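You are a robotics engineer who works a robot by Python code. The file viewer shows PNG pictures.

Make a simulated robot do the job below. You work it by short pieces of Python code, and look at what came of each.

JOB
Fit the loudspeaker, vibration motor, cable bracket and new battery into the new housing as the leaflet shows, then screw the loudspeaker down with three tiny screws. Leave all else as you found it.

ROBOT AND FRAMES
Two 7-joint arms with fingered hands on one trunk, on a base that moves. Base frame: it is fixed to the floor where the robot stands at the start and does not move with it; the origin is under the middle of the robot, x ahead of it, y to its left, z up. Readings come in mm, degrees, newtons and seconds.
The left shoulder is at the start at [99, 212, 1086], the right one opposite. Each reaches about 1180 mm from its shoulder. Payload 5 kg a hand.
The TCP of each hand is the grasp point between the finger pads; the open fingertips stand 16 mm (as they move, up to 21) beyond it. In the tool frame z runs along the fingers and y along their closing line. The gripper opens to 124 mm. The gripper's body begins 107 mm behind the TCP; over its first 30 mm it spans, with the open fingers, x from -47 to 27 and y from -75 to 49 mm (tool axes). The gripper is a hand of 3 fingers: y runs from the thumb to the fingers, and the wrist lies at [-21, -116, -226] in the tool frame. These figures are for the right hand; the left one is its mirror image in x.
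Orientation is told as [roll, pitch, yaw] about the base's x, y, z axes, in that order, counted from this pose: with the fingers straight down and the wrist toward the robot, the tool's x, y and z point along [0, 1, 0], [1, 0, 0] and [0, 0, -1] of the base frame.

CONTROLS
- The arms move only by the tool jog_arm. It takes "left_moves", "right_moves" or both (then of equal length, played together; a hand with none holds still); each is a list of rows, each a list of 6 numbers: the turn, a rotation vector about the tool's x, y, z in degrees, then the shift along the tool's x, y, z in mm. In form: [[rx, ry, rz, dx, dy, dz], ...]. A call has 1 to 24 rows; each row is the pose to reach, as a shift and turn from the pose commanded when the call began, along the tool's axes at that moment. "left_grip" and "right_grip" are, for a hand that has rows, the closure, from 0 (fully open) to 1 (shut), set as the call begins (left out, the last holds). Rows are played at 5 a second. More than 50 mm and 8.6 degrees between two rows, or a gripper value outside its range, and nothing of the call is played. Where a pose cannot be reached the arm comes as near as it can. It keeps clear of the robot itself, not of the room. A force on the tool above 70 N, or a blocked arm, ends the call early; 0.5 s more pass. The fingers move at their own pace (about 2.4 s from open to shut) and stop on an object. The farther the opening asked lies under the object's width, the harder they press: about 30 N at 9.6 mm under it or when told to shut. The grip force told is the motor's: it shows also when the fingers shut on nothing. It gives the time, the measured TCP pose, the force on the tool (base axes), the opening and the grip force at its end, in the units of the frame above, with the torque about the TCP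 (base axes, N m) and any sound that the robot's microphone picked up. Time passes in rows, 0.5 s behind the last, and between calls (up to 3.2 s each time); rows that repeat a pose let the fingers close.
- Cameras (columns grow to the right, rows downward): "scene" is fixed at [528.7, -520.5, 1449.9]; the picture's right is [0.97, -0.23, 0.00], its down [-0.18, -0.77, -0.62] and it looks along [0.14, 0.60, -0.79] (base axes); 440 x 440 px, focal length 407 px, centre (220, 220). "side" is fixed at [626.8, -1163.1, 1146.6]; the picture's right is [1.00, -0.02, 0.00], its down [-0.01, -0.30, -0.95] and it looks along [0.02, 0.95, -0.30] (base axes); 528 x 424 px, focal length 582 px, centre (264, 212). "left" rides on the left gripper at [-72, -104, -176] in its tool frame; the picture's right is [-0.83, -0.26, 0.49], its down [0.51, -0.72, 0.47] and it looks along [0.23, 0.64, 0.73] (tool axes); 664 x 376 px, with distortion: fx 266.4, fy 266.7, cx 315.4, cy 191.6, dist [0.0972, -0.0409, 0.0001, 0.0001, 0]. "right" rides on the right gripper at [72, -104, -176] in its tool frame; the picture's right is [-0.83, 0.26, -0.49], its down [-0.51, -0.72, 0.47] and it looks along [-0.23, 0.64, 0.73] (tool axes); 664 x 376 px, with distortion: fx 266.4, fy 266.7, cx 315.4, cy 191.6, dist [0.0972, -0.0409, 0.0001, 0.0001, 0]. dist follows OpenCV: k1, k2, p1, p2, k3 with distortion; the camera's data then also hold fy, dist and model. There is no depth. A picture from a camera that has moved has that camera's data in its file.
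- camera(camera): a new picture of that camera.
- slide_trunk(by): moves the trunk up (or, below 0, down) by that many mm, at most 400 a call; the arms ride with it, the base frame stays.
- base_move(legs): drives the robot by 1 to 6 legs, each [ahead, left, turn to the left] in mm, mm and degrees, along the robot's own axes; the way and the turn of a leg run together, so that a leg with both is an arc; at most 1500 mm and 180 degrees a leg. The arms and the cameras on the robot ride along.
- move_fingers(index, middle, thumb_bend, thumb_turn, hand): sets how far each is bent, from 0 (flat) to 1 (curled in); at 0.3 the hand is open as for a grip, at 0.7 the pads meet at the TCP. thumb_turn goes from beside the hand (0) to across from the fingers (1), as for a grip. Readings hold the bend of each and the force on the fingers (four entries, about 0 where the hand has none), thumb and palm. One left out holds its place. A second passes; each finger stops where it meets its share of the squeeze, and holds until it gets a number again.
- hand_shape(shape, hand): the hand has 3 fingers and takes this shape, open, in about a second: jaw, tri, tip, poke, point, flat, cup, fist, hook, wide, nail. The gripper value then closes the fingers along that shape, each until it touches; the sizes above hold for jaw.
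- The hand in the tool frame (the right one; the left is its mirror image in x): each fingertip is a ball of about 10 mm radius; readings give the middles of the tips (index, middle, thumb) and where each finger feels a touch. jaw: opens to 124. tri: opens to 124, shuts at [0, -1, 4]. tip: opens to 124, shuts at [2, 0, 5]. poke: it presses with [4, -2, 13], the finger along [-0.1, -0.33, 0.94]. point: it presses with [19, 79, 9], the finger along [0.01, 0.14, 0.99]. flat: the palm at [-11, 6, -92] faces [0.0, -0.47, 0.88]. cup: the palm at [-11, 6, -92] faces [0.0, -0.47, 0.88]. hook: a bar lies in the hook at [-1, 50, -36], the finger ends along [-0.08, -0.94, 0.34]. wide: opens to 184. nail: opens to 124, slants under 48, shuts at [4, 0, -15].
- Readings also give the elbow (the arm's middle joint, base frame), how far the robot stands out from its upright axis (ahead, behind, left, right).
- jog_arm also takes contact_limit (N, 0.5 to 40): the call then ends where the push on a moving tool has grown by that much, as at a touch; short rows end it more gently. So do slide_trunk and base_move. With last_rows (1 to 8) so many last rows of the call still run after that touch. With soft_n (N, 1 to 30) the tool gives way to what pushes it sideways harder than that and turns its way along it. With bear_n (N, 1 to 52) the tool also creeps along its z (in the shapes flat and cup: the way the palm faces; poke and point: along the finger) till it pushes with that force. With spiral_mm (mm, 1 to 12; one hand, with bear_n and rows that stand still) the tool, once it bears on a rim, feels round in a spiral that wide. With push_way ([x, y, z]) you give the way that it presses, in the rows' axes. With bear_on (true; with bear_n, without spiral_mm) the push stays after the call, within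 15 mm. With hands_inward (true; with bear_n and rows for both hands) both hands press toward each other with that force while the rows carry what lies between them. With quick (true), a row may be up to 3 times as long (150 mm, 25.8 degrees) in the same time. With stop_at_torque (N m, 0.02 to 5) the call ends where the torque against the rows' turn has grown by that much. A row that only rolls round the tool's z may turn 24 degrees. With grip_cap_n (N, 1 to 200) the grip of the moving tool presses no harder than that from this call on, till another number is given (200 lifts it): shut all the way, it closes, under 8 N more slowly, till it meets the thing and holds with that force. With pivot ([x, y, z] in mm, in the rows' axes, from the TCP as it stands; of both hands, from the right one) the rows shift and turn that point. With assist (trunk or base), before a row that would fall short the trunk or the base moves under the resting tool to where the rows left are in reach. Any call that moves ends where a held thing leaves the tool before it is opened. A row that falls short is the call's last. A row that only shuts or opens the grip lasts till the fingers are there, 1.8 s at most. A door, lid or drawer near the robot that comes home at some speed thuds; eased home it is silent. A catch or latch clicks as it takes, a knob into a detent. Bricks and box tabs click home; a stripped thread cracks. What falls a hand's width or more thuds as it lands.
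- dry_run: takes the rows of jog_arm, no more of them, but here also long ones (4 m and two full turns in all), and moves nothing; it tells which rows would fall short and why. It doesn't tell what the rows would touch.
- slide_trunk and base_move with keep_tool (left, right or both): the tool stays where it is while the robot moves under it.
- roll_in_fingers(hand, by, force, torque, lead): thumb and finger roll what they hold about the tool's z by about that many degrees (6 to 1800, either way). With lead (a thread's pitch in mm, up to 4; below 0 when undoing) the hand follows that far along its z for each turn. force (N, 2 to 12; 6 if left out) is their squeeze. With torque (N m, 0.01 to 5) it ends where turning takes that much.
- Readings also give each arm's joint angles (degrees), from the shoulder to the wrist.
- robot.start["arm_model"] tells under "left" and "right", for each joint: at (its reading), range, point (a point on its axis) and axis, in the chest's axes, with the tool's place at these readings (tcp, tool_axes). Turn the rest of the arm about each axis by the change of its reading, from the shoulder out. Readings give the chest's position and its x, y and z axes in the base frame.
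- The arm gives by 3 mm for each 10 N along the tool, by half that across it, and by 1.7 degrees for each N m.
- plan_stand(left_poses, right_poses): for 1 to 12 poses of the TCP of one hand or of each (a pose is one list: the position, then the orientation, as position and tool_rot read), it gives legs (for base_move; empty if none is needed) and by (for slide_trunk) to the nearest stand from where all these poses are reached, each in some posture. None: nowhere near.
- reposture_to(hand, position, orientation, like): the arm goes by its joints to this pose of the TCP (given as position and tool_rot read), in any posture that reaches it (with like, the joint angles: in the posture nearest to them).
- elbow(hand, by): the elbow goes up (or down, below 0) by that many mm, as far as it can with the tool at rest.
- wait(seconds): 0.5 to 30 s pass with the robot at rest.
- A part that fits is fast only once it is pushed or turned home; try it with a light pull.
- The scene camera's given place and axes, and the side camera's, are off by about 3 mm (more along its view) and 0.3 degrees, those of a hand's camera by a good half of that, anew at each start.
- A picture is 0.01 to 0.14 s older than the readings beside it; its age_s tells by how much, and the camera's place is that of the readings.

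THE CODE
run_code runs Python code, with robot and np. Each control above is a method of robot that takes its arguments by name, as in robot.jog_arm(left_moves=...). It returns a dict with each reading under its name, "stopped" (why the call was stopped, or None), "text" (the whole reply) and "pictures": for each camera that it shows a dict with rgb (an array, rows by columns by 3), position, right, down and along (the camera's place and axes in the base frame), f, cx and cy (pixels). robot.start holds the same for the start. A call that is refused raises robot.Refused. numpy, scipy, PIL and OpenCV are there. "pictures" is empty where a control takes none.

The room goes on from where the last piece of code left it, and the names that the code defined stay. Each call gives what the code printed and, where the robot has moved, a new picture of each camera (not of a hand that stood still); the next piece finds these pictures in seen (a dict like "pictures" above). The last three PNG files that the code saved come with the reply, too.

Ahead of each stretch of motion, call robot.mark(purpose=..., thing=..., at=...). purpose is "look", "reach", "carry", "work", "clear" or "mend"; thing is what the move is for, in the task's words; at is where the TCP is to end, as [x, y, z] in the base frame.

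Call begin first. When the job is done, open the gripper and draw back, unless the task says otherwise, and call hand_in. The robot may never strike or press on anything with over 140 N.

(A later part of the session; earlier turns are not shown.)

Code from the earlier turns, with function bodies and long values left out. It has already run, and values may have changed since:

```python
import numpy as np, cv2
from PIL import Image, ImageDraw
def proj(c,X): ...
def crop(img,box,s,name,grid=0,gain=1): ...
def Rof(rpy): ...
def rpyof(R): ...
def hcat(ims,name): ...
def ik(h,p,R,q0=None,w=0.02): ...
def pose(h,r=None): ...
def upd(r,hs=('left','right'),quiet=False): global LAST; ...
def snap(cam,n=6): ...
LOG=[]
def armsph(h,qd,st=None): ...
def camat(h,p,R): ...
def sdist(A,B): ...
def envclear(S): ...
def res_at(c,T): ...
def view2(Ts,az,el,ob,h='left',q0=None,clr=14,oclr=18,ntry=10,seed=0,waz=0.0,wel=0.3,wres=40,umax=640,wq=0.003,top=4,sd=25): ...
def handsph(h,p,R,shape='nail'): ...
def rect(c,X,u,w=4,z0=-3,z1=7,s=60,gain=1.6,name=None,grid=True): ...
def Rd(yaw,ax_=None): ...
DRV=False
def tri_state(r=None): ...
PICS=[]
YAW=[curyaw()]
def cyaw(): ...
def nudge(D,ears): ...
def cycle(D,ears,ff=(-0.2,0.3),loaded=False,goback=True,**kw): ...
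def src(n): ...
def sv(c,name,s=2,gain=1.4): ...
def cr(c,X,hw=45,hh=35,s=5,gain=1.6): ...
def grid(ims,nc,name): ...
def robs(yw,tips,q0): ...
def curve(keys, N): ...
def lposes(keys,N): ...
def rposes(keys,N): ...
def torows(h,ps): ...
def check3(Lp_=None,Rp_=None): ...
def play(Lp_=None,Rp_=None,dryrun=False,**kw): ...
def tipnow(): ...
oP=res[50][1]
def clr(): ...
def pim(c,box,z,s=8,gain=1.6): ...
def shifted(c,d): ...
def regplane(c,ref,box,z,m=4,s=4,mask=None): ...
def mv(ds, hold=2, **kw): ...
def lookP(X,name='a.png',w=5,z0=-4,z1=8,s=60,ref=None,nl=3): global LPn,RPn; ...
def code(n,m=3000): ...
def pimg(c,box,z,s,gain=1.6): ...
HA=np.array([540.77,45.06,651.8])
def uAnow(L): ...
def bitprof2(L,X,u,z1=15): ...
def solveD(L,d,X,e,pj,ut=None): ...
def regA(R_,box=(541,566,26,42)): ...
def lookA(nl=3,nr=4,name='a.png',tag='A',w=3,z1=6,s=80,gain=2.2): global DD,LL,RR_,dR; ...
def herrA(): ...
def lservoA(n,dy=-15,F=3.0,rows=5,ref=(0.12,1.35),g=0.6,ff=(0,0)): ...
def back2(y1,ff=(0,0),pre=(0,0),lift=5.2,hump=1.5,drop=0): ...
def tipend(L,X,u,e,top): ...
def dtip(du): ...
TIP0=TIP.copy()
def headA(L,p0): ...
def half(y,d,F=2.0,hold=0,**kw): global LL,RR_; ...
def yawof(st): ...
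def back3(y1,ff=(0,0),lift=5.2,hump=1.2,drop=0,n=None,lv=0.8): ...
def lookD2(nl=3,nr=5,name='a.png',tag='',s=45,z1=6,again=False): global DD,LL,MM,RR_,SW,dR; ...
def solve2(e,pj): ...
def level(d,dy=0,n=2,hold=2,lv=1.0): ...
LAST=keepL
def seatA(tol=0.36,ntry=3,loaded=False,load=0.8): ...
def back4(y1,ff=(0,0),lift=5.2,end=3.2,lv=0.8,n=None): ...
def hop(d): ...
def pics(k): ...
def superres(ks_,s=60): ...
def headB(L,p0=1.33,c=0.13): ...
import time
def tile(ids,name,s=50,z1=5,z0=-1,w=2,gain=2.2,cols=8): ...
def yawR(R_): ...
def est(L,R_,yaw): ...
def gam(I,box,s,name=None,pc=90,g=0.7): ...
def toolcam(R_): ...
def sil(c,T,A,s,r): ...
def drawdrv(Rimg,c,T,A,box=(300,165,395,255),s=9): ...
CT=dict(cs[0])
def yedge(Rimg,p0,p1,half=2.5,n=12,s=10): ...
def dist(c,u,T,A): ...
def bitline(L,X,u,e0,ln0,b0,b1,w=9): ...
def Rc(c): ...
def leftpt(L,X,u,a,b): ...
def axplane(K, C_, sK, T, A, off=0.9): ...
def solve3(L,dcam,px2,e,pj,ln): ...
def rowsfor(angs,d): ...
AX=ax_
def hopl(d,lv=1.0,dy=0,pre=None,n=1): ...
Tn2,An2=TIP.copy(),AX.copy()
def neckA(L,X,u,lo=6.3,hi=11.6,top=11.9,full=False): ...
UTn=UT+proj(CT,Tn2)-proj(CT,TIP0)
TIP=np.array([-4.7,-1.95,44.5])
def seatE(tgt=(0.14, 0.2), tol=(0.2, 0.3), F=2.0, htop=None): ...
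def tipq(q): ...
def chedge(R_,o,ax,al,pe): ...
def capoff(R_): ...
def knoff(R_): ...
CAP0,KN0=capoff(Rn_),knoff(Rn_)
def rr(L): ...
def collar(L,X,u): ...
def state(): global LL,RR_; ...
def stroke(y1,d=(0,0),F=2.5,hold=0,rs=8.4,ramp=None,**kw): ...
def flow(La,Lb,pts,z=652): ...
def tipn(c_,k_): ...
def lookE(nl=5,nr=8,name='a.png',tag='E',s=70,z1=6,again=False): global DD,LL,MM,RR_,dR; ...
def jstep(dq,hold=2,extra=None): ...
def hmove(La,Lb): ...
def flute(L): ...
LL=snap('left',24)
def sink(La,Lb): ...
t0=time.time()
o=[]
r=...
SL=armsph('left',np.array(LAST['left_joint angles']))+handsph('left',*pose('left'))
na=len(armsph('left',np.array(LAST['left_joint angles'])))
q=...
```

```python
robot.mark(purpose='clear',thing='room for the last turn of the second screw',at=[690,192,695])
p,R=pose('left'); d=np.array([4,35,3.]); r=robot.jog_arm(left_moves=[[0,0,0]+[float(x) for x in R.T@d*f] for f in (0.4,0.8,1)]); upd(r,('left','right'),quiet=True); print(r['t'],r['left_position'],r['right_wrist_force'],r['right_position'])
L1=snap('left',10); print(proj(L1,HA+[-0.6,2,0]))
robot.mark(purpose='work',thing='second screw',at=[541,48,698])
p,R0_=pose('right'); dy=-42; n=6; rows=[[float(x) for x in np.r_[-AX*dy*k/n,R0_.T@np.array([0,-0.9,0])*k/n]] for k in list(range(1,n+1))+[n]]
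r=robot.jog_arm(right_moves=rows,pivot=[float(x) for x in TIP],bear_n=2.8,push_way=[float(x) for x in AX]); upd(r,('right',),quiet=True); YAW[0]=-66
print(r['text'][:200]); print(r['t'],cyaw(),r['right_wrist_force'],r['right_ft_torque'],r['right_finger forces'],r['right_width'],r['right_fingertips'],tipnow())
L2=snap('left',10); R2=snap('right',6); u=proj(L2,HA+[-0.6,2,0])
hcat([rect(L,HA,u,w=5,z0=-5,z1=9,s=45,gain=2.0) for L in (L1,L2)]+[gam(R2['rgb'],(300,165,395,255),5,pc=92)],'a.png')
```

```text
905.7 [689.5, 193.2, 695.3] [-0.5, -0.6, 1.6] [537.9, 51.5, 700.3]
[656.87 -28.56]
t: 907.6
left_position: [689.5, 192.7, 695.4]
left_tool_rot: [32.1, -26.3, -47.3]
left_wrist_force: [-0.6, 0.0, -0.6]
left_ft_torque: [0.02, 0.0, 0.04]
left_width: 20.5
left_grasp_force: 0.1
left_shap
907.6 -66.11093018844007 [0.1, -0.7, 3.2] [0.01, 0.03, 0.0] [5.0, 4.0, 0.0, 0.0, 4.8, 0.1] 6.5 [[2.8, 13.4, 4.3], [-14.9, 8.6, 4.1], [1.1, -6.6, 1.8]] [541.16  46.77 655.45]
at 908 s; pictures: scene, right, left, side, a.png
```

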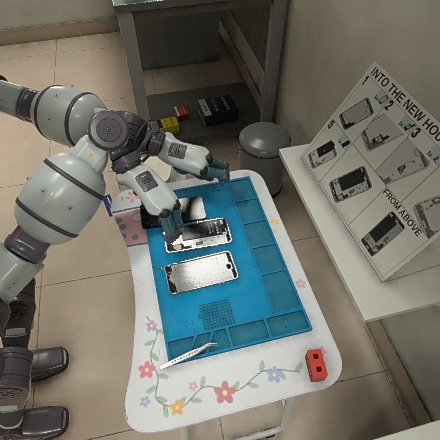

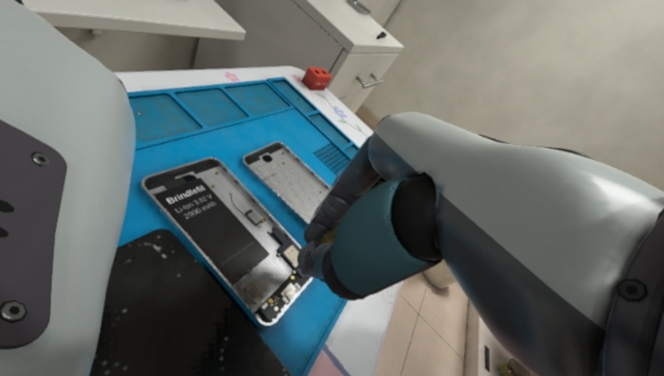

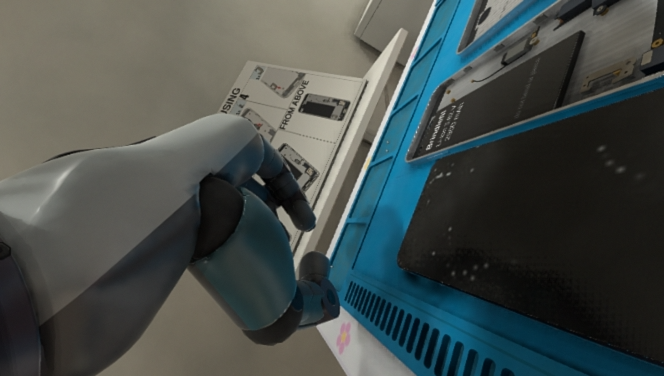

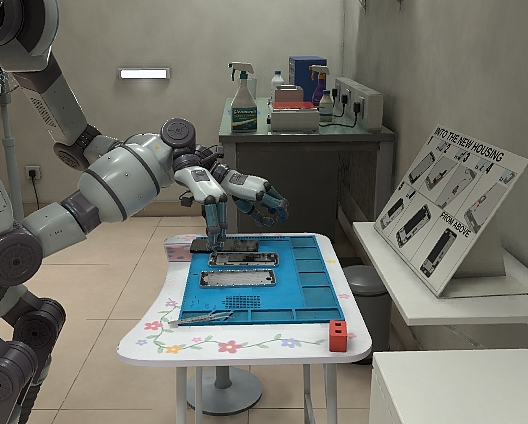

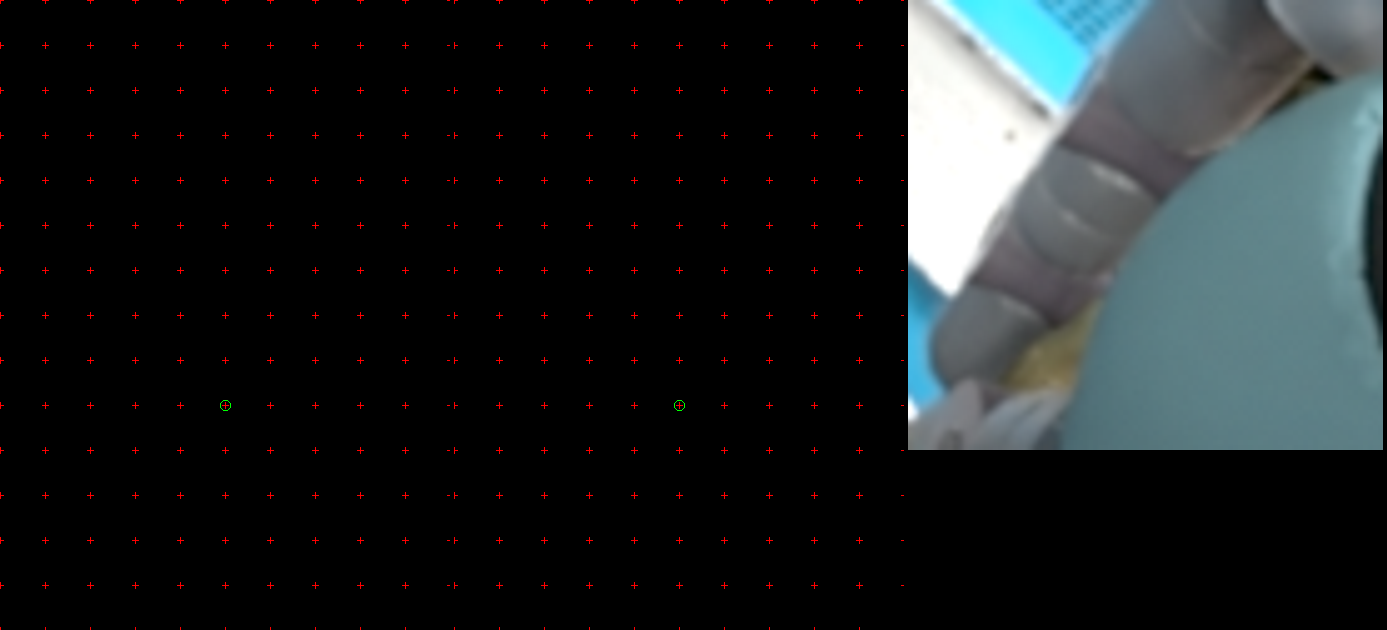

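```python
Lp=PICS[95][2]; sv(Lp,'a.png',2,1.5); sv(PICS[95][3],'b.png',2,1.5); print(Lp['position'],proj(Lp,np.array([768.2,202.2,648.3])))
for r in LOG:
    if 657<r['t']<716 and 'right_position' in r: p,R=pose('right',r); print(r['t'],round(yawof(r)%360),(p+R@TIP0).round(1),r.get('right_mean force'),r.get('left_position'))
```

```text
[644.9 201.3 702.6] [583.1   -9.47]
657.9 247 [562.3  44.5 657.2] None [706.7, 159.0, 691.9]
663.1 50 [728.3 207.1 661.5] None [760.7, 384.5, 681.2]
664.0 50 [731.5 208.4 655.1] [-0.05, 0.61, -0.07] [760.7, 384.4, 681.1]
665.9 50 [725.  209.9 652.4] [-0.11, 0.05, -0.19] [760.8, 384.5, 680.9]
669.3 50 [725.2 210.  653.7] [0.16, 0.08, -0.7] [760.7, 384.5, 681.0]
671.2 50 [721.4 209.5 653. ] [0.1, -0.11, 0.03] [760.7, 384.5, 680.9]
674.5 50 [724.6 210.2 653.7] [-0.41, 0.16, -0.4] [760.8, 384.5, 681.0]
677.0 50 [727.2 208.1 650.9] [0.28, 0.08, -0.52] [760.8, 384.5, 680.9]
677.9 50 [723.4 208.3 648.8] [-0.32, 0.01, 0.27] [760.7, 384.5, 681.0]
679.0 50 [723.1 209.6 648.9] [0.38, 0.03, 1.78] [760.7, 384.5, 681.0]
679.9 50 [722.2 210.5 650. ] [-0.27, -0.17, -0.51] [760.8, 384.5, 681.1]
681.0 50 [720.9 209.4 648.6] [0.3, 0.28, -0.26] [760.7, 384.5, 680.9]
682.6 50 [725.2 207.7 651. ] [0.03, 0.13, -0.23] [760.7, 384.4, 681.0]
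684.7 50 [726.3 208.7 654. ] [0.37, 0.1, -0.44] [760.7, 384.5, 680.9]
685.8 50 [720.1 210.7 653.6] [0.02, -0.38, 0.08] [760.7, 384.5, 680.9]
689.3 50 [726.5 209.4 653.1] [-0.33, -0.03, -1.05] [760.7, 384.4, 680.9]
690.6 50 [723.1 209.5 650.8] [-0.31, 0.13, -0.56] [760.8, 384.5, 680.9]
692.1 50 [721.1 209.8 647.7] [0.59, 0.18, 0.26] [760.7, 384.5, 681.0]
693.2 50 [721.2 209.8 647.7] [0.35, 0.01, 0.05] [760.7, 384.5, 681.0]
694.3 50 [721.3 211.  649.2] [0.29, -0.18, 0.09] [760.7, 384.5, 681.0]
696.4 50 [725.9 209.6 654.6] [-0.15, -0.2, -0.3] [760.7, 384.5, 681.0]
699.7 50 [773.8 213.9 653.2] [0.57, 0.08, -0.33] [760.7, 384.5, 680.9]
701.0 50 [775.4 213.1 650.2] [0.24, -0.07, -0.69] [760.7, 384.5, 681.0]
702.1 50 [777.8 214.4 651.5] [-0.43, 0.35, -0.35] [760.8, 384.4, 681.0]
703.4 50 [778.3 212.4 653. ] [-0.19, -0.05, -0.41] [760.8, 384.5, 680.9]
704.7 50 [775.7 209.5 650.6] [-0.24, -0.08, -0.47] [760.8, 384.5, 680.9]
705.8 50 [777.6 210.4 650.8] [0.22, -0.18, -0.52] [760.8, 384.5, 681.0]
707.5 50 [776.5 209.9 650.2] [0.04, 0.25, -0.07] [760.7, 384.5, 680.9]
708.9 50 [772.6 212.2 654.5] [0.15, -0.07, -0.36] [760.8, 384.5, 680.9]
714.4 165 [541.4  44.4 661.2] None [686.8, 157.6, 691.1]
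715.3 165 [541.4  46.5 657.4] [-0.05, 0.45, -0.27] [686.8, 158.1, 691.0]
at 908 s; pictures: a.png, b.png
```

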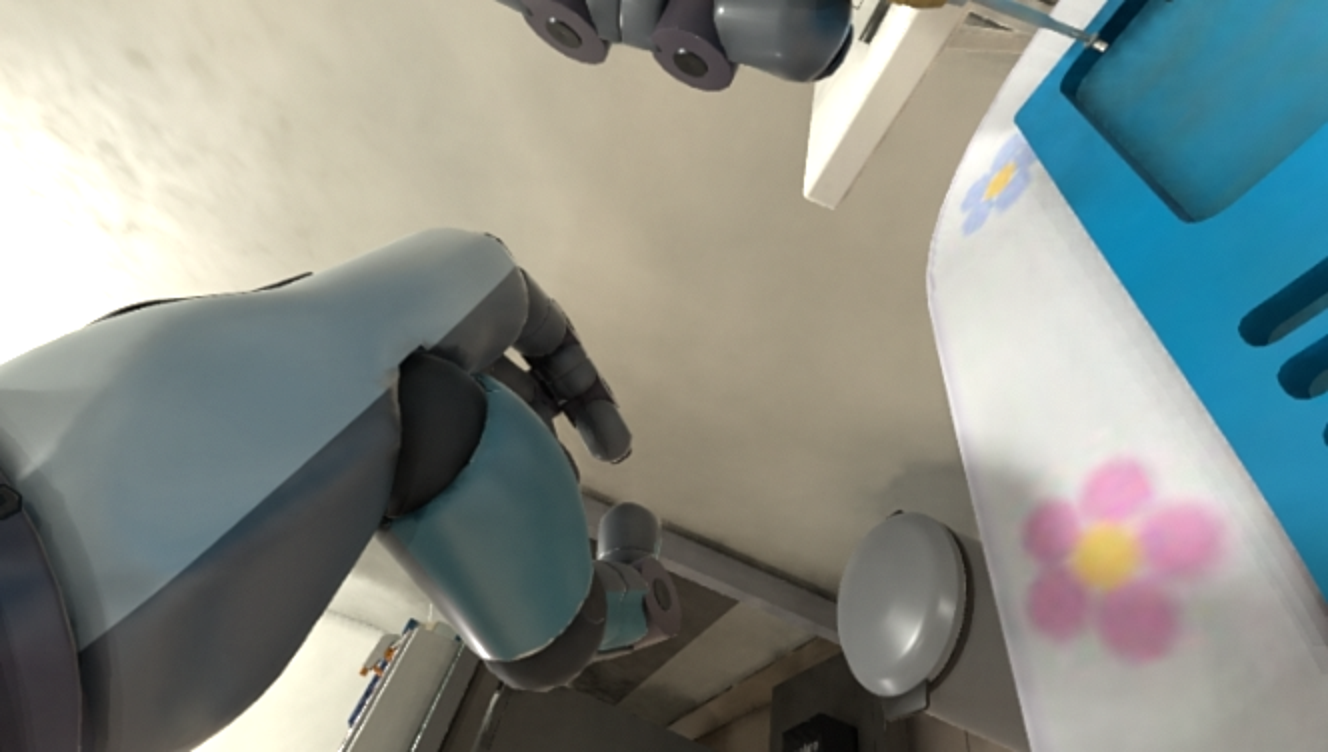

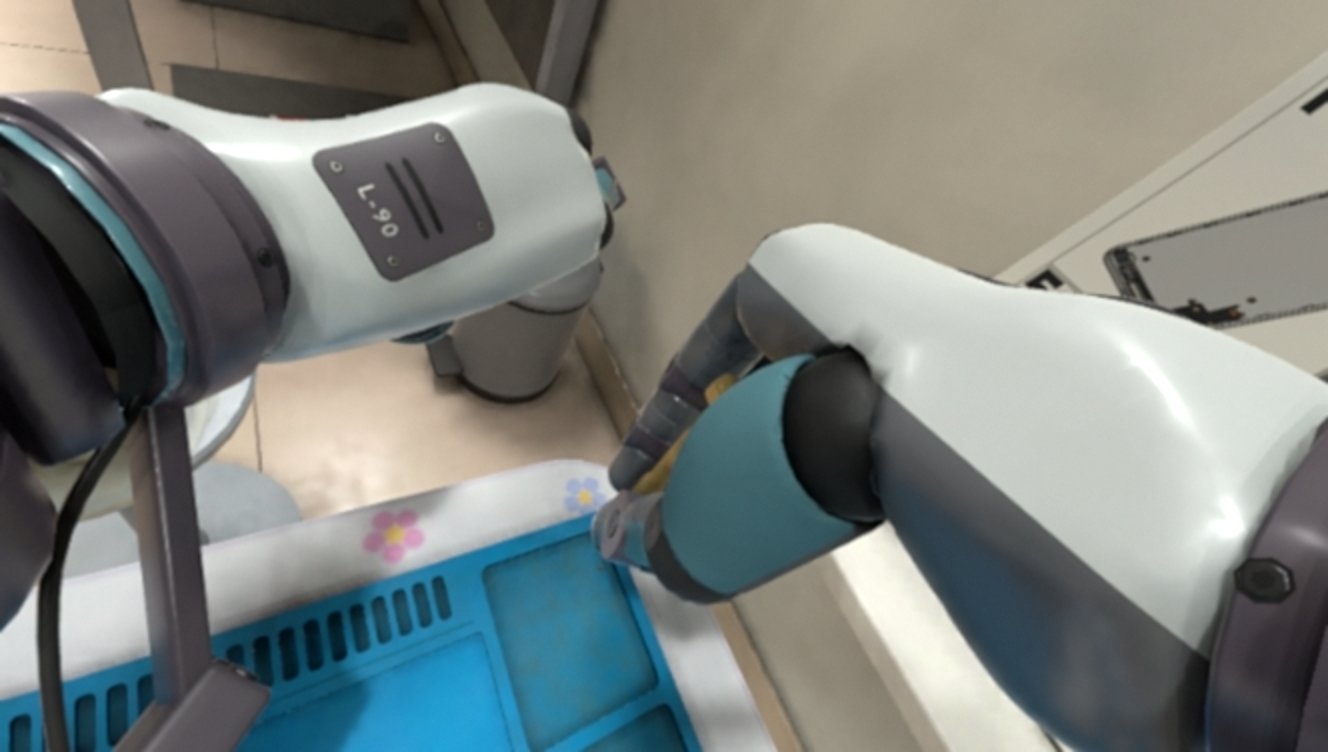

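```python
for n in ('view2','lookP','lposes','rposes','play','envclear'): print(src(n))
ims=[]
for i in range(88,96):
    L=PICS[i][2]; X=np.array([771.5,211,648.3]); im=rect(L,X,proj(L,X),w=6,z0=-3,z1=10,s=32,gain=1.8); ImageDraw.Draw(im).text((3,3),str(PICS[i][0]),fill='yellow'); ims.append(im)
grid(ims,4,'a.png')
```

```text
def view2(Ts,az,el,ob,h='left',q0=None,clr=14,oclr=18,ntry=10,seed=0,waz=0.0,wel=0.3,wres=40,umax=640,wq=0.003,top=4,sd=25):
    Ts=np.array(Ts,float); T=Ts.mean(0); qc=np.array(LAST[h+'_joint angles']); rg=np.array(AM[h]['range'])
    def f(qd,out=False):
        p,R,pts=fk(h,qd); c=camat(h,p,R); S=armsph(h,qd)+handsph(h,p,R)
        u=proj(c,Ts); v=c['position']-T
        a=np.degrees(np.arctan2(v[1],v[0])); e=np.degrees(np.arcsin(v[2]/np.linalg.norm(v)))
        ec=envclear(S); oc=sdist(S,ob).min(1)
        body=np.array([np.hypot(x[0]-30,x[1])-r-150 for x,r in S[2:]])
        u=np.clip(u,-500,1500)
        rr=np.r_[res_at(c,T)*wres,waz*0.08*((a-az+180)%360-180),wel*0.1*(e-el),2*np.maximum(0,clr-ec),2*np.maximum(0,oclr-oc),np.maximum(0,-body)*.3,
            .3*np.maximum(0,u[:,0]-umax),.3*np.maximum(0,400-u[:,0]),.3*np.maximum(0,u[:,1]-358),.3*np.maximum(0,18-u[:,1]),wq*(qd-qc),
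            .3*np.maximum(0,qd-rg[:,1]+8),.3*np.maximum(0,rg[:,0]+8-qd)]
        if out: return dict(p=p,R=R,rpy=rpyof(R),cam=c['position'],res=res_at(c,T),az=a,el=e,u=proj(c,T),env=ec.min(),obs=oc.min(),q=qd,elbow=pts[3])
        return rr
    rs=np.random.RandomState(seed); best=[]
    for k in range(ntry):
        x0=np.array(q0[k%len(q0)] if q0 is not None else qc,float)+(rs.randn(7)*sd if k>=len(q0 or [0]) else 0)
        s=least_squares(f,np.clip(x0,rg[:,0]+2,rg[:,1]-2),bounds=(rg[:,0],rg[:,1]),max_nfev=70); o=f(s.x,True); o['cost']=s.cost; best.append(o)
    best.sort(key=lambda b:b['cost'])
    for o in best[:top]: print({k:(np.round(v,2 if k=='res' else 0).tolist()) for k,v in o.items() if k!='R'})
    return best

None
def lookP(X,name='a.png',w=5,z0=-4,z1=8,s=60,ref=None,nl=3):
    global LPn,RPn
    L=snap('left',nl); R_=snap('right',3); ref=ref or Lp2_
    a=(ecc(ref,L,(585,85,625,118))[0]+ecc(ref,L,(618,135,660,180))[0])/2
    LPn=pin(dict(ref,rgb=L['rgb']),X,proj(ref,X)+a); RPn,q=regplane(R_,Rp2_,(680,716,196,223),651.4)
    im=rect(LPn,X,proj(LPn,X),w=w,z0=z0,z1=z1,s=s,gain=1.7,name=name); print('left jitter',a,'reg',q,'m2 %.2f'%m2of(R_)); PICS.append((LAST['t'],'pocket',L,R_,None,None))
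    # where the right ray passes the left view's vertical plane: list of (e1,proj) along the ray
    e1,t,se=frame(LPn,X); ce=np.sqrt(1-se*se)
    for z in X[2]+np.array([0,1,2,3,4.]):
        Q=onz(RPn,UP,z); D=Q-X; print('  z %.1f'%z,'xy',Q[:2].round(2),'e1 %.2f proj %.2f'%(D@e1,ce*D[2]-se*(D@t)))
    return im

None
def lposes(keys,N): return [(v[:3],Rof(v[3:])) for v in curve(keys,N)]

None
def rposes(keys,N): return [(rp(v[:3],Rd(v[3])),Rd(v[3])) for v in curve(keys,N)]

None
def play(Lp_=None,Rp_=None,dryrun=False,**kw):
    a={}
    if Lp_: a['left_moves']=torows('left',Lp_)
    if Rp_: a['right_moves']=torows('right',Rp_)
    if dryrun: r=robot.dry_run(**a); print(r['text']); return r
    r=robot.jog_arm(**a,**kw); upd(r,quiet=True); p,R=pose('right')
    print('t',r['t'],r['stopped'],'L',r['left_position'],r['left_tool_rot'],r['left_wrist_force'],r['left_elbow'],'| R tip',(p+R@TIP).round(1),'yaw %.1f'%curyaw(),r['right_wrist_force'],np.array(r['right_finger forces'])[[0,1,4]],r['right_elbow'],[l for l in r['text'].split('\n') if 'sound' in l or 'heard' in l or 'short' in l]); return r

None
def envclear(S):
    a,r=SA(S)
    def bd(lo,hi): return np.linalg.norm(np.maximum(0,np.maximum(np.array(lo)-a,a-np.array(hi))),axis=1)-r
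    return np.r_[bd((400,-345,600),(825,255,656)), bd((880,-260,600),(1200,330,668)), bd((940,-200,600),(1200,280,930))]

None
at 908 s; pictures: a.png
```

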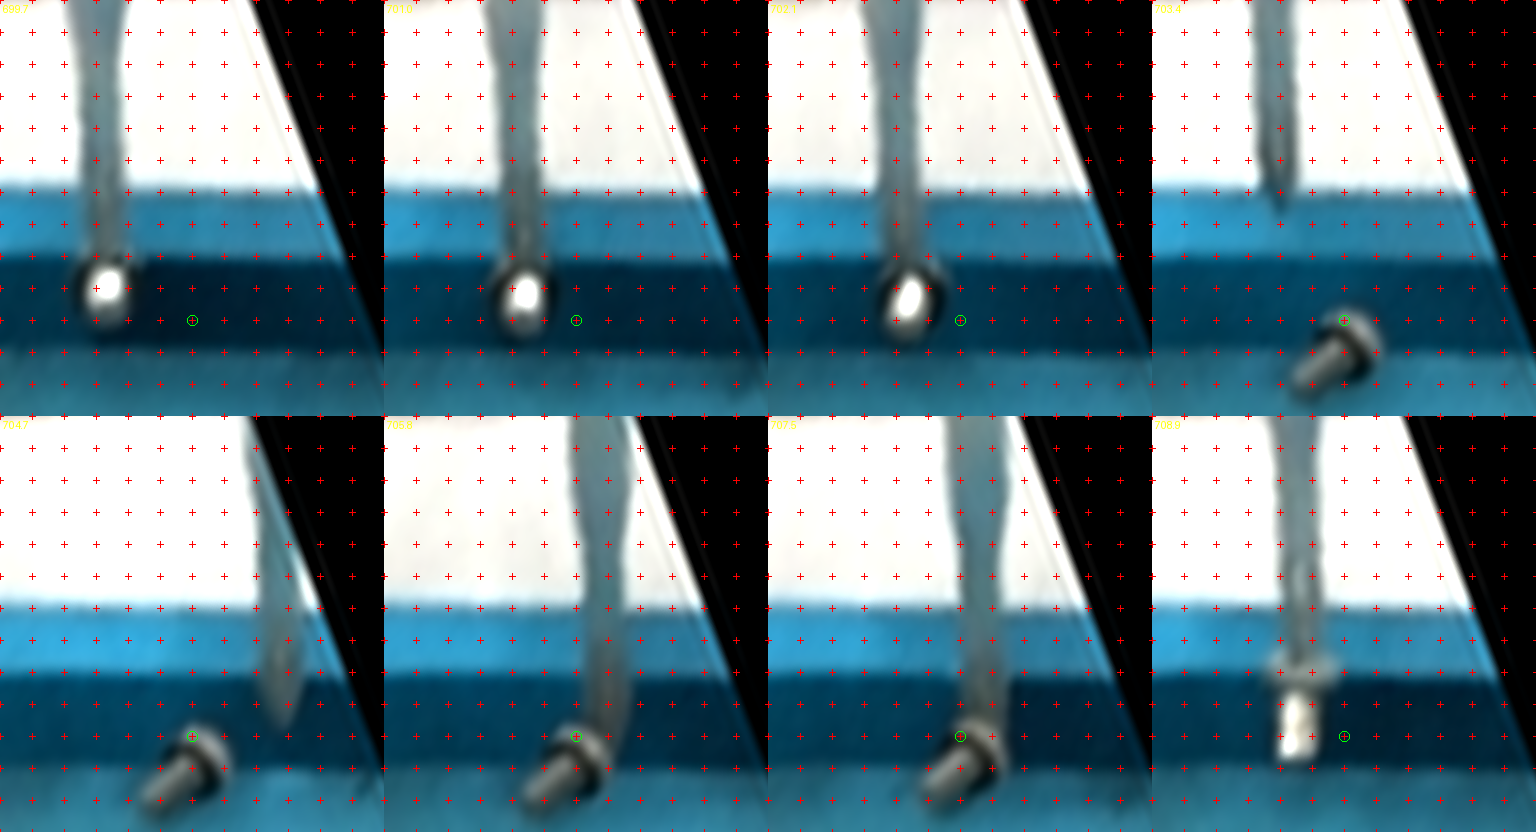

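```python
SC=np.array([768.2,202.2,648.3]); DRV_=DRV; print(DRV)
q50=[72,10,-50,94,36,-75,5]; out={}
for yw in (50,80):
    ob=robs(yw,[SC+[2,0,0],SC+[2,0,10]],q50); print('yaw',yw)
    for az in (100,140):
        out[yw,az]=view2([SC+[4,0,0],SC+[-4,0,0],SC+[0,0,14],SC+[0,-5,0]],az,30,ob,q0=[list(oP['q']),LAST['left_joint angles']],ntry=5,waz=1.0,top=2)
```

```text
False
yaw 50
{'p': [804.0, 298.0, 498.0], 'rpy': [-12.0, 4.0, 19.0], 'cam': [730.0, 235.0, 692.0], 'res': 0.13, 'az': 138.0, 'el': 38.0, 'u': [612.0, 82.0], 'env': 14.0, 'obs': 18.0, 'q': [48.0, 22.0, -16.0, 75.0, 17.0, -54.0, 35.0], 'elbow': [251.0, 380.0, 775.0], 'cost': 19.0}
{'p': [731.0, 312.0, 511.0], 'rpy': [-4.0, 14.0, 35.0], 'cam': [720.0, 230.0, 712.0], 'res': 0.16, 'az': 149.0, 'el': 47.0, 'u': [618.0, 62.0], 'env': 20.0, 'obs': 18.0, 'q': [48.0, 29.0, -25.0, 84.0, 16.0, -74.0, 58.0], 'elbow': [239.0, 428.0, 793.0], 'cost': 29.0}
{'p': [762.0, 317.0, 510.0], 'rpy': [-9.0, 2.0, 39.0], 'cam': [712.0, 221.0, 698.0], 'res': 0.15, 'az': 160.0, 'el': 38.0, 'u': [622.0, 74.0], 'env': 20.0, 'obs': 18.0, 'q': [45.0, 27.0, -24.0, 85.0, 2.0, -64.0, 67.0], 'elbow': [218.0, 415.0, 778.0], 'cost': 19.0}
{'p': [845.0, 369.0, 645.0], 'rpy': [33.0, -28.0, 1.0], 'cam': [705.0, 210.0, 692.0], 'res': 0.15, 'az': 172.0, 'el': 32.0, 'u': [605.0, 41.0], 'env': 14.0, 'obs': 18.0, 'q': [46.0, 24.0, -23.0, 88.0, -36.0, -52.0, 40.0], 'elbow': [230.0, 398.0, 774.0], 'cost': 21.0}
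yaw 80
{'p': [805.0, 299.0, 500.0], 'rpy': [-13.0, 2.0, 20.0], 'cam': [725.0, 237.0, 692.0], 'res': 0.14, 'az': 140.0, 'el': 35.0, 'u': [614.0, 80.0], 'env': 14.0, 'obs': 18.0, 'q': [47.0, 22.0, -16.0, 76.0, 16.0, -51.0, 37.0], 'elbow': [243.0, 382.0, 773.0], 'cost': 21.0}
{'p': [748.0, 316.0, 511.0], 'rpy': [-5.0, 8.0, 36.0], 'cam': [717.0, 225.0, 705.0], 'res': 0.15, 'az': 155.0, 'el': 43.0, 'u': [620.0, 69.0], 'env': 23.0, 'obs': 18.0, 'q': [47.0, 29.0, -26.0, 84.0, 10.0, -69.0, 62.0], 'elbow': [232.0, 429.0, 790.0], 'cost': 29.0}
{'p': [810.0, 358.0, 566.0], 'rpy': [12.0, -9.0, 16.0], 'cam': [716.0, 221.0, 705.0], 'res': 0.15, 'az': 159.0, 'el': 44.0, 'u': [613.0, 59.0], 'env': 14.0, 'obs': 18.0, 'q': [45.0, 13.0, -6.0, 84.0, -14.0, -58.0, 24.0], 'elbow': [230.0, 320.0, 748.0], 'cost': 20.0}
{'p': [803.0, 376.0, 602.0], 'rpy': [20.0, -23.0, 22.0], 'cam': [712.0, 201.0, 692.0], 'res': 0.14, 'az': -180.0, 'el': 35.0, 'u': [602.0, 58.0], 'env': 14.0, 'obs': 18.0, 'q': [44.0, 20.0, -19.0, 88.0, -33.0, -63.0, 48.0], 'elbow': [219.0, 366.0, 758.0], 'cost': 21.0}
at 908 s; pictures: none, as the robot has not moved
```

```python
ob=robs(50,[SC+[2,0,0],SC+[2,0,10]],q50)
def evalL(p,rpy,Ts,ob):
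    R=Rof(rpy); c=camat('left',np.array(p,float),R); q,e=ik('left',np.array(p,float),R,np.array(oP['q'])); S=armsph('left',q)+handsph('left',np.array(p,float),R); v=c['position']-Ts[0]
    print(p,rpy,'cam',c['position'].round(),'az %.0f el %.0f res %.2f'%(np.degrees(np.arctan2(v[1],v[0])),np.degrees(np.arcsin(v[2]/np.linalg.norm(v))),res_at(c,Ts[0])),proj(c,np.array(Ts)).round().tolist(),'ik %.1f'%e,q.round().tolist(),'env %.0f obs %.0f'%(envclear(S).min(),sdist(S,ob).min()))
Ts=[SC,SC+[4,0,14],SC+[0,-5,0]]
for p,rpy in (([805,380,681],[40.5,-30.6,6.2]),([815,375,675],[40,-30,3]),([825,372,670],[38,-30,0]),([830,365,672],[39,-30,-2]),([820,370,680],[40.5,-30.6,0])): evalL(p,rpy,Ts,ob)
```

```text
[805, 380, 681] [40.5, -30.6, 6.2] cam [690. 197. 703.] az -177 el 35 res 0.17 [[652.0, 55.0], [587.0, 21.0], [675.0, 33.0]] ik 0.0 [43.0, 23.0, -23.0, 94.0, -47.0, -63.0, 41.0] env 25 obs 20
[815, 375, 675] [40, -30, 3] cam [690. 200. 700.] az -178 el 33 res 0.18 [[621.0, 57.0], [556.0, 26.0], [644.0, 34.0]] ik 0.0 [44.0, 24.0, -23.0, 93.0, -44.0, -60.0, 40.0] env 22 obs 19
[825, 372, 670] [38, -30, 0] cam [688. 207. 700.] az 177 el 33 res 0.19 [[616.0, 55.0], [553.0, 25.0], [638.0, 33.0]] ik 0.0 [44.0, 25.0, -23.0, 93.0, -41.0, -56.0, 40.0] env 22 obs 20
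[830, 365, 672] [39, -30, -2] cam [688. 203. 699.] az 179 el 33 res 0.20 [[594.0, 77.0], [532.0, 49.0], [615.0, 55.0]] ik 0.0 [44.0, 25.0, -24.0, 92.0, -41.0, -55.0, 40.0] env 21 obs 13
[820, 370, 680] [40.5, -30.6, 0] cam [686. 201. 702.] az -179 el 33 res 0.20 [[616.0, 70.0], [553.0, 42.0], [637.0, 48.0]] ik 0.0 [44.0, 25.0, -24.0, 94.0, -44.0, -58.0, 40.0] env 24 obs 17
at 908 s; pictures: none, as the robot has not moved
```

```python
pP3=np.array([815,376,676.]); rP3=[40,-30,3]
pl,Rl=pose('left'); t0=tipnow(); y0=cyaw(); print(t0,y0)
LK=[(0,np.r_[pl,rpyof(Rl)]),(0.3,[738,310,724,37,-29,-15]),(0.6,np.r_[pP3+[-20,-6,18],rP3]),(0.8,np.r_[pP3,rP3]),(1,np.r_[pP3,rP3])]
RK=[(0,np.r_[t0,y0]),(0.06,np.r_[t0+[0,0,7],y0]),(0.16,np.r_[t0+[4,-2,26],y0+15]),(0.45,[630,55,692,y0+75]),(0.75,[735,145,686,y0+145]),(0.92,[770,197,669,116]),(1,[770.6,202.2,660,120])]
LP=lposes(LK,24); RP=rposes(RK,24); check3(LP,RP); r=play(LP,RP,dryrun=True)
ob=robs(120,[SC+[2,0,0],SC+[2,0,10]],[95,15,-80,80,70,-60,-20]); evalL(list(pP3),rP3,Ts,ob)
```

```text
[541.16  46.77 655.45] -66.11093018844007
[(0, 27, 4), (0, 33, 6), (0, 39, 11), (0, 46, 7), (0, 53, 8), (0, 59, 16), (0, 64, 29), (0, 60, 45), (0, 51, 64), (0, 43, 84), (0, 37, 94), (0, 31, 86), (0, 27, 75), (0, 24, 64), (0, 22, 55), (0, 19, 48), (0, 17, 44), (0, 15, 37), (0, 14, 24), (0, 14, 11), (0, 14, 1), (0, 14, -5), (0, 14, -8), (0, 14, -9)] {'left': (np.float64(22.1), np.float64(5.8)), 'right': (np.float64(21.5), np.float64(11.0))} {'left': [40.0, 11.0, -8.0, 93.0, -50.0, -50.0, 28.0], 'right': [87.0, -6.0, -45.0, 40.0, 80.0, -89.0, -88.0]}
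every row is in reach
left fingertips at the last pose, as now bent (base frame): [[830.0, 364.0, 691.0], [788.0, 348.0, 718.0], [792.0, 363.0, 673.0]]
right fingertips at the last pose, as now bent (base frame): [[762.0, 206.0, 702.0], [780.0, 210.0, 702.0], [774.0, 188.0, 702.0]]
[np.float64(815.0), np.float64(376.0), np.float64(676.0)] [40, -30, 3] cam [690. 201. 701.] az -179 el 34 res 0.18 [[629.0, 55.0], [564.0, 23.0], [652.0, 32.0]] ik 0.0 [44.0, 24.0, -23.0, 93.0, -44.0, -60.0, 40.0] env 23 obs -9
at 908 s; pictures: scene, side
```

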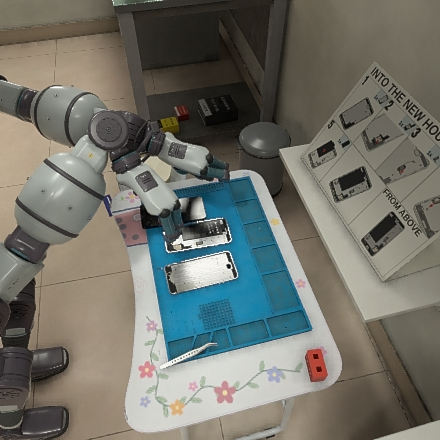

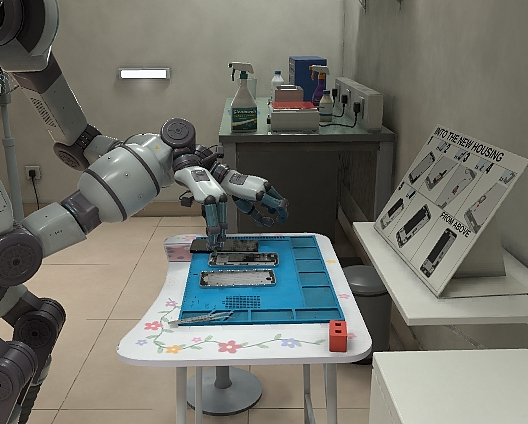

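```python
Rl3=Rof(rP3); q,e=ik('left',pP3,Rl3,np.array(oP['q'])); SL=armsph('left',q)+handsph('left',pP3,Rl3); na=len(armsph('left',q))
q=np.array(LAST['right_joint angles'])
for y in (-60,-45,-30,0,30,50,70,90,105,120):
    R=Rd(y); pp=SC+[2,0,0]-R@TIP; q,ee=ik('right',pp,R,q); SR=armsph('right',q)+handsph('right',pp,R); D=sdist(SL,SR); i,j=np.unravel_index(D.argmin(),D.shape)
    print(y,round(ee,1),q.round(),round(D.min()),'L',i-na,np.round(SL[i][0]),SL[i][1],'R',j-na,np.round(SR[j][0]),SR[j][1])
```

```text
-60 0.0 [  70.  -22.  -46.   55.  -32. -108.  100.] -30 L 2 [717. 283. 765.] 42 R 11 [737. 261. 748.] 22
-45 0.0 [  67.  -16.  -50.   66.  -29. -102.   89.] -27 L 2 [717. 283. 765.] 42 R 11 [723. 250. 748.] 22
-30 0.0 [ 66. -10. -53.  75. -24. -95.  79.] -15 L 2 [717. 283. 765.] 42 R 11 [712. 236. 748.] 22
0 0.0 [ 66.   1. -57.  86.  -8. -78.  59.] -18 L 15 [690. 201. 701.] 22 R 12 [706. 204. 711.] 16
30 0.0 [ 71.  10. -60.  88.  17. -59.  34.] 1 L 15 [690. 201. 701.] 22 R 12 [714. 172. 711.] 16
50 0.0 [ 76.  14. -62.  84.  41. -50.   9.] 21 L 3 [756. 305. 755.] 40 R 6 [798. 237. 747.] 20
70 0.0 [ 78.  12. -60.  76.  65. -52. -25.] 8 L 3 [756. 305. 755.] 40 R 6 [785. 244. 747.] 20
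90 0.0 [ 81.   7. -57.  65.  81. -63. -54.] 0 L 3 [756. 305. 755.] 40 R 6 [769. 247. 747.] 20
105 0.0 [ 85.   3. -56.  53.  88. -74. -72.] -3 L 2 [717. 283. 765.] 42 R 6 [758. 245. 747.] 20
120 0.0 [ 90.  -4. -56.  38.  91. -85. -89.] -7 L 2 [717. 283. 765.] 42 R 6 [747. 240. 747.] 20
at 908 s; pictures: none, as the robot has not moved
```

```python
RK=[(0,np.r_[t0,y0]),(0.06,np.r_[t0+[0,0,7],y0]),(0.16,np.r_[t0+[4,-4,26],y0+8]),(0.45,[630,50,692,y0+62]),(0.75,[735,145,686,y0+105]),(0.92,[770,196,669,49]),(1,[770.6,202.2,658.5,50])]
LP=lposes(LK,24); RP=rposes(RK,24); check3(LP,RP); print(robot.dry_run(left_moves=torows('left',LP),right_moves=torows('right',RP))['text'][:80])
robot.mark(purpose='reach',thing='third tiny screw',at=[float(x) for x in RP[-1][0]])
r=play(LP,RP); YAW[0]=50; clr(); tri_state()
Lp3=snap('left',8); Rp3=snap('right',8); sv(Lp3,'a.png'); rect(Lp3,SC,proj(Lp3,SC),w=10,z0=-6,z1=18,s=36,gain=1.6,name='b.png'); sv(Rp3,'c.png'); print(capoff(Rp3)-CAP0,knoff(Rp3)-KN0)
```

```text
[(0, 27, 4), (0, 33, 6), (0, 39, 12), (0, 46, 12), (0, 53, 7), (0, 59, 7), (0, 64, 13), (0, 60, 26), (0, 51, 42), (0, 43, 60), (0, 37, 77), (0, 31, 90), (0, 27, 88), (0, 24, 77), (0, 22, 67), (0, 19, 58), (0, 17, 51), (0, 15, 47), (0, 14, 41), (0, 14, 37), (0, 14, 33), (0, 14, 27), (0, 14, 23), (0, 14, 20)] {'left': (np.float64(22.1), np.float64(5.8)), 'right': (np.float64(22.2), np.float64(8.9))} {'left': [40.0, 11.0, -8.0, 93.0, -50.0, -50.0, 28.0], 'right': [64.0, 4.0, -42.0, 85.0, 33.0, -61.0, -6.0]}
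every row is in reach
left fingertips at the last pose, as now bent (base frame)
Traceback (most recent call last):
  File "code589", line 4, in <module>
    r=play(LP,RP); YAW[0]=50; clr(); tri_state()
  File "code388", line 31, in play
    r=robot.jog_arm(**a,**kw); upd(r,quiet=True); p,R=pose('right')
Refused: row 8 steps farther than a row can; nothing moved
at 908 s; pictures: scene, side
```

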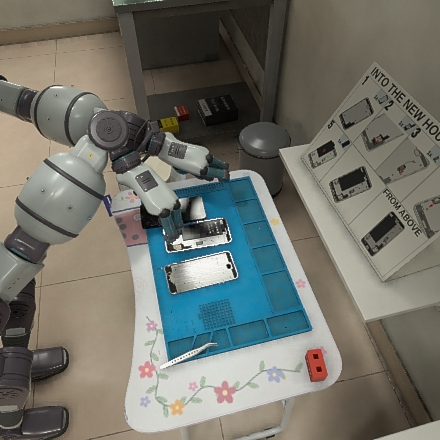

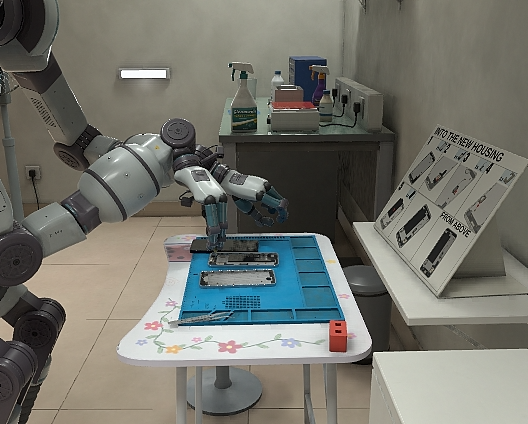

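```python
RK=[(0,np.r_[t0,y0]),(0.06,np.r_[t0+[0,0,7],y0]),(0.16,np.r_[t0+[4,-4,26],y0+9]),(0.45,[630,50,692,y0+57]),(0.75,[735,145,686,y0+102]),(0.92,[770,196,669,49]),(1,[770.6,202.2,658.5,50])]
LP=lposes(LK,24); RP=rposes(RK,24); check3(LP,RP)
robot.mark(purpose='reach',thing='third tiny screw',at=[float(x) for x in RP[-1][0]])
r=play(LP,RP); YAW[0]=50; clr(); tri_state()
Lp3=snap('left',8); Rp3=snap('right',8); sv(Lp3,'a.png'); rect(Lp3,SC,proj(Lp3,SC),w=10,z0=-6,z1=18,s=36,gain=1.6,name='b.png'); sv(Rp3,'c.png'); print(capoff(Rp3)-CAP0,knoff(Rp3)-KN0)
```

```text
[(0, 27, 4), (0, 33, 6), (0, 39, 12), (0, 46, 11), (0, 53, 6), (0, 59, 7), (0, 64, 12), (0, 60, 22), (0, 51, 35), (0, 43, 50), (0, 37, 66), (0, 31, 79), (0, 27, 88), (0, 24, 78), (0, 22, 67), (0, 19, 58), (0, 17, 52), (0, 15, 46), (0, 14, 41), (0, 14, 37), (0, 14, 33), (0, 14, 27), (0, 14, 23), (0, 14, 20)] {'left': (np.float64(22.1), np.float64(5.8)), 'right': (np.float64(22.2), np.float64(7.6))} {'left': [40.0, 11.0, -8.0, 93.0, -50.0, -50.0, 28.0], 'right': [64.0, 4.0, -42.0, 85.0, 33.0, -61.0, -7.0]}
t 913.3 None L [815.4, 377.0, 675.6] [40.2, -29.7, 2.6] [0.7, 0.0, -0.1] [192.7, 314.8, 736.1] | R tip [770.6 201.6 659.3] yaw 49.6 [-0.1, 0.1, -0.2] [4.6 3.7 4.3] [404.4, -269.5, 839.2] []
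env {'left': 16, 'right': 48} mutual 22
centre [-3.8  5.1] gaps im,mt,ti [111. 131. 119.] ff [4.6 3.7 4.3] normal [ 0.02 -0.13  0.99]
-1.5915806216058463 -0.4472421696469757
at 913 s; pictures: scene, right, left, side, a.png, b.png, c.png
```

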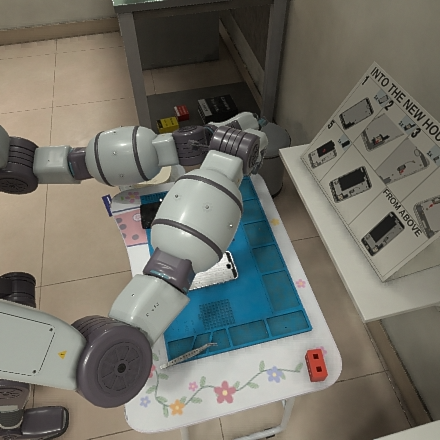

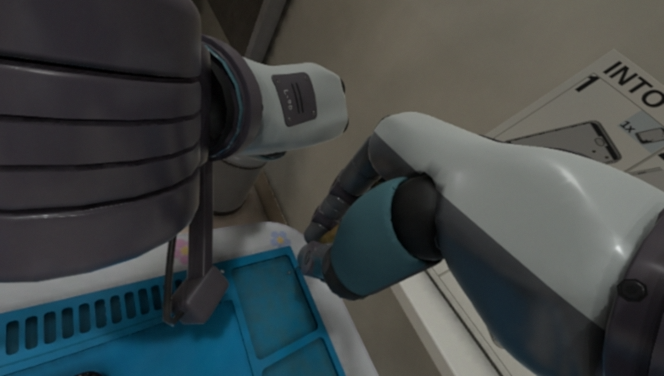

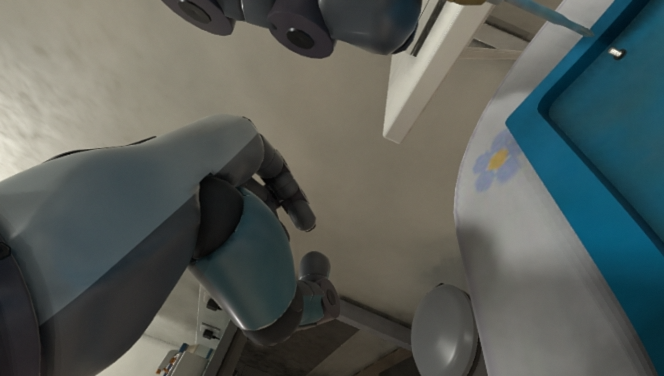

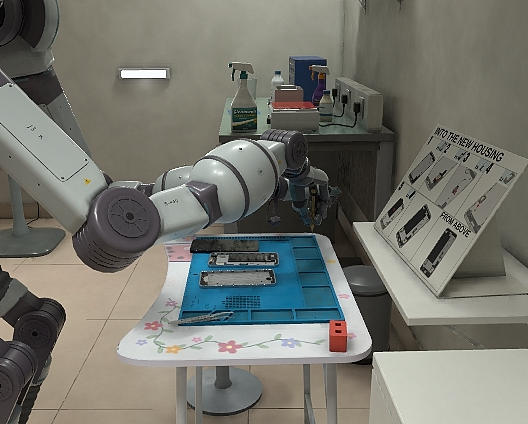

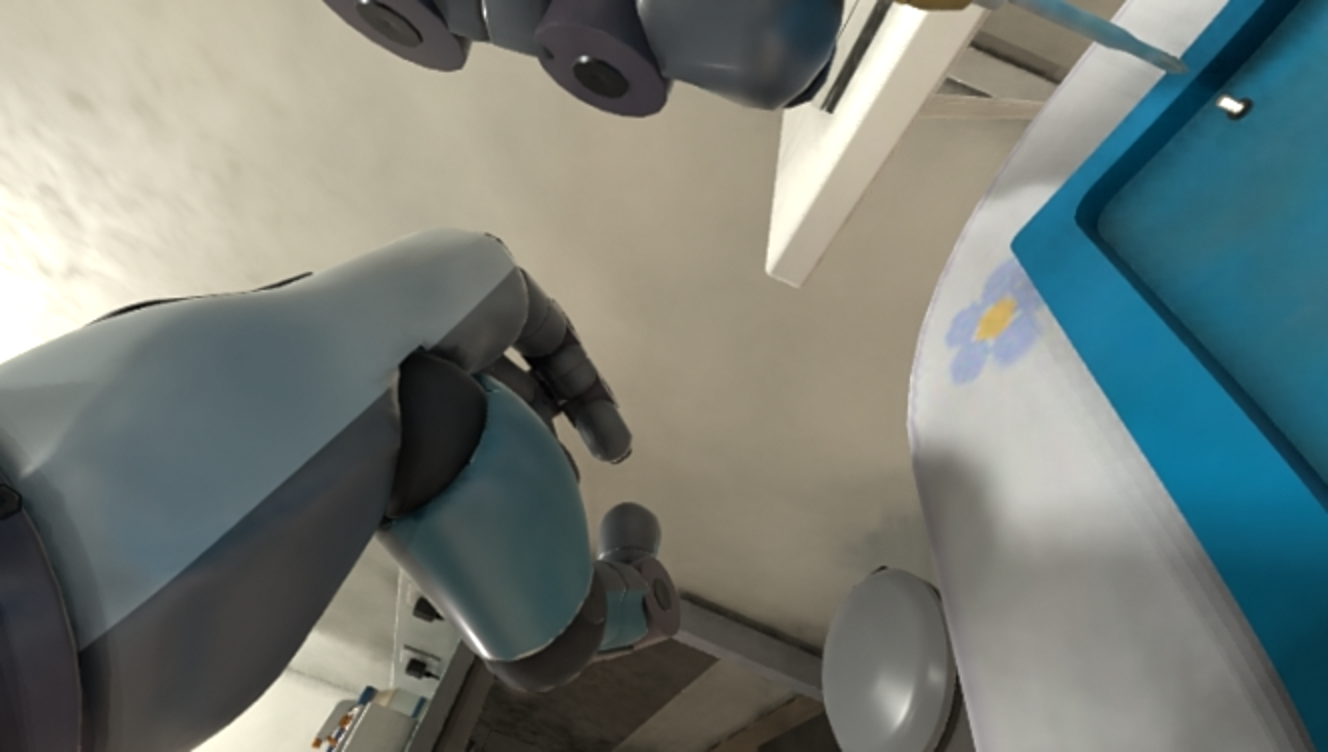

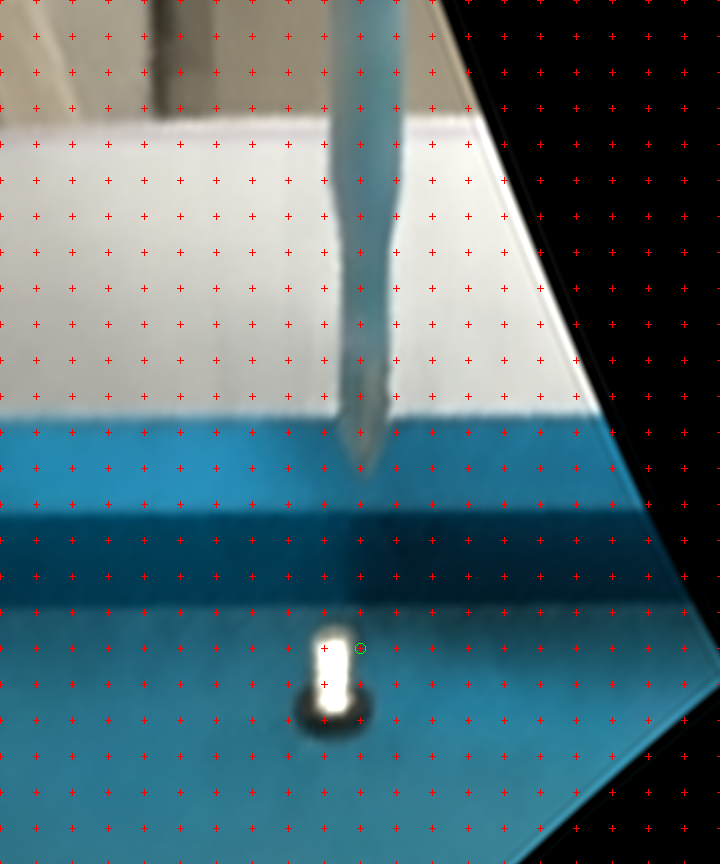

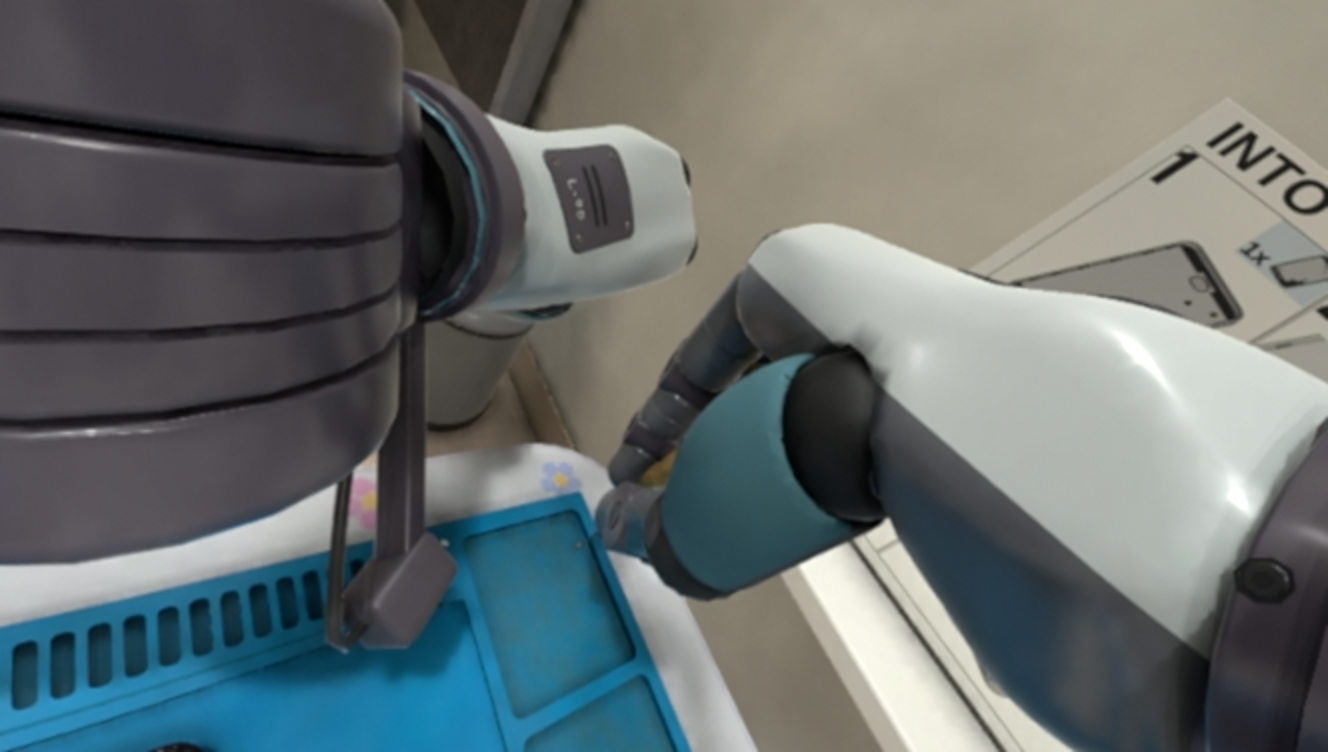

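```python
Rp3=snap('right',20); Lp3=snap('left',12)
crop(Rp3['rgb'],(270,240,320,290),16,'a.png',grid=10,gain=2.2)
print(UTn,proj(CT,Tn2),proj(Rp3,SC),Rp3['position'])
im=gam(PICS[146][3]['rgb'],(275,240,325,290),10,pc=98); im2=gam(pics(863.4)[3]['rgb'],(275,240,325,290),10,pc=98); hcat([im,im2],'b.png')
```

```text
[294.23 270.63] [295.48 269.05] [287.86 271.49] [628.3 140.3 863.3]
at 913 s; pictures: a.png, b.png
```

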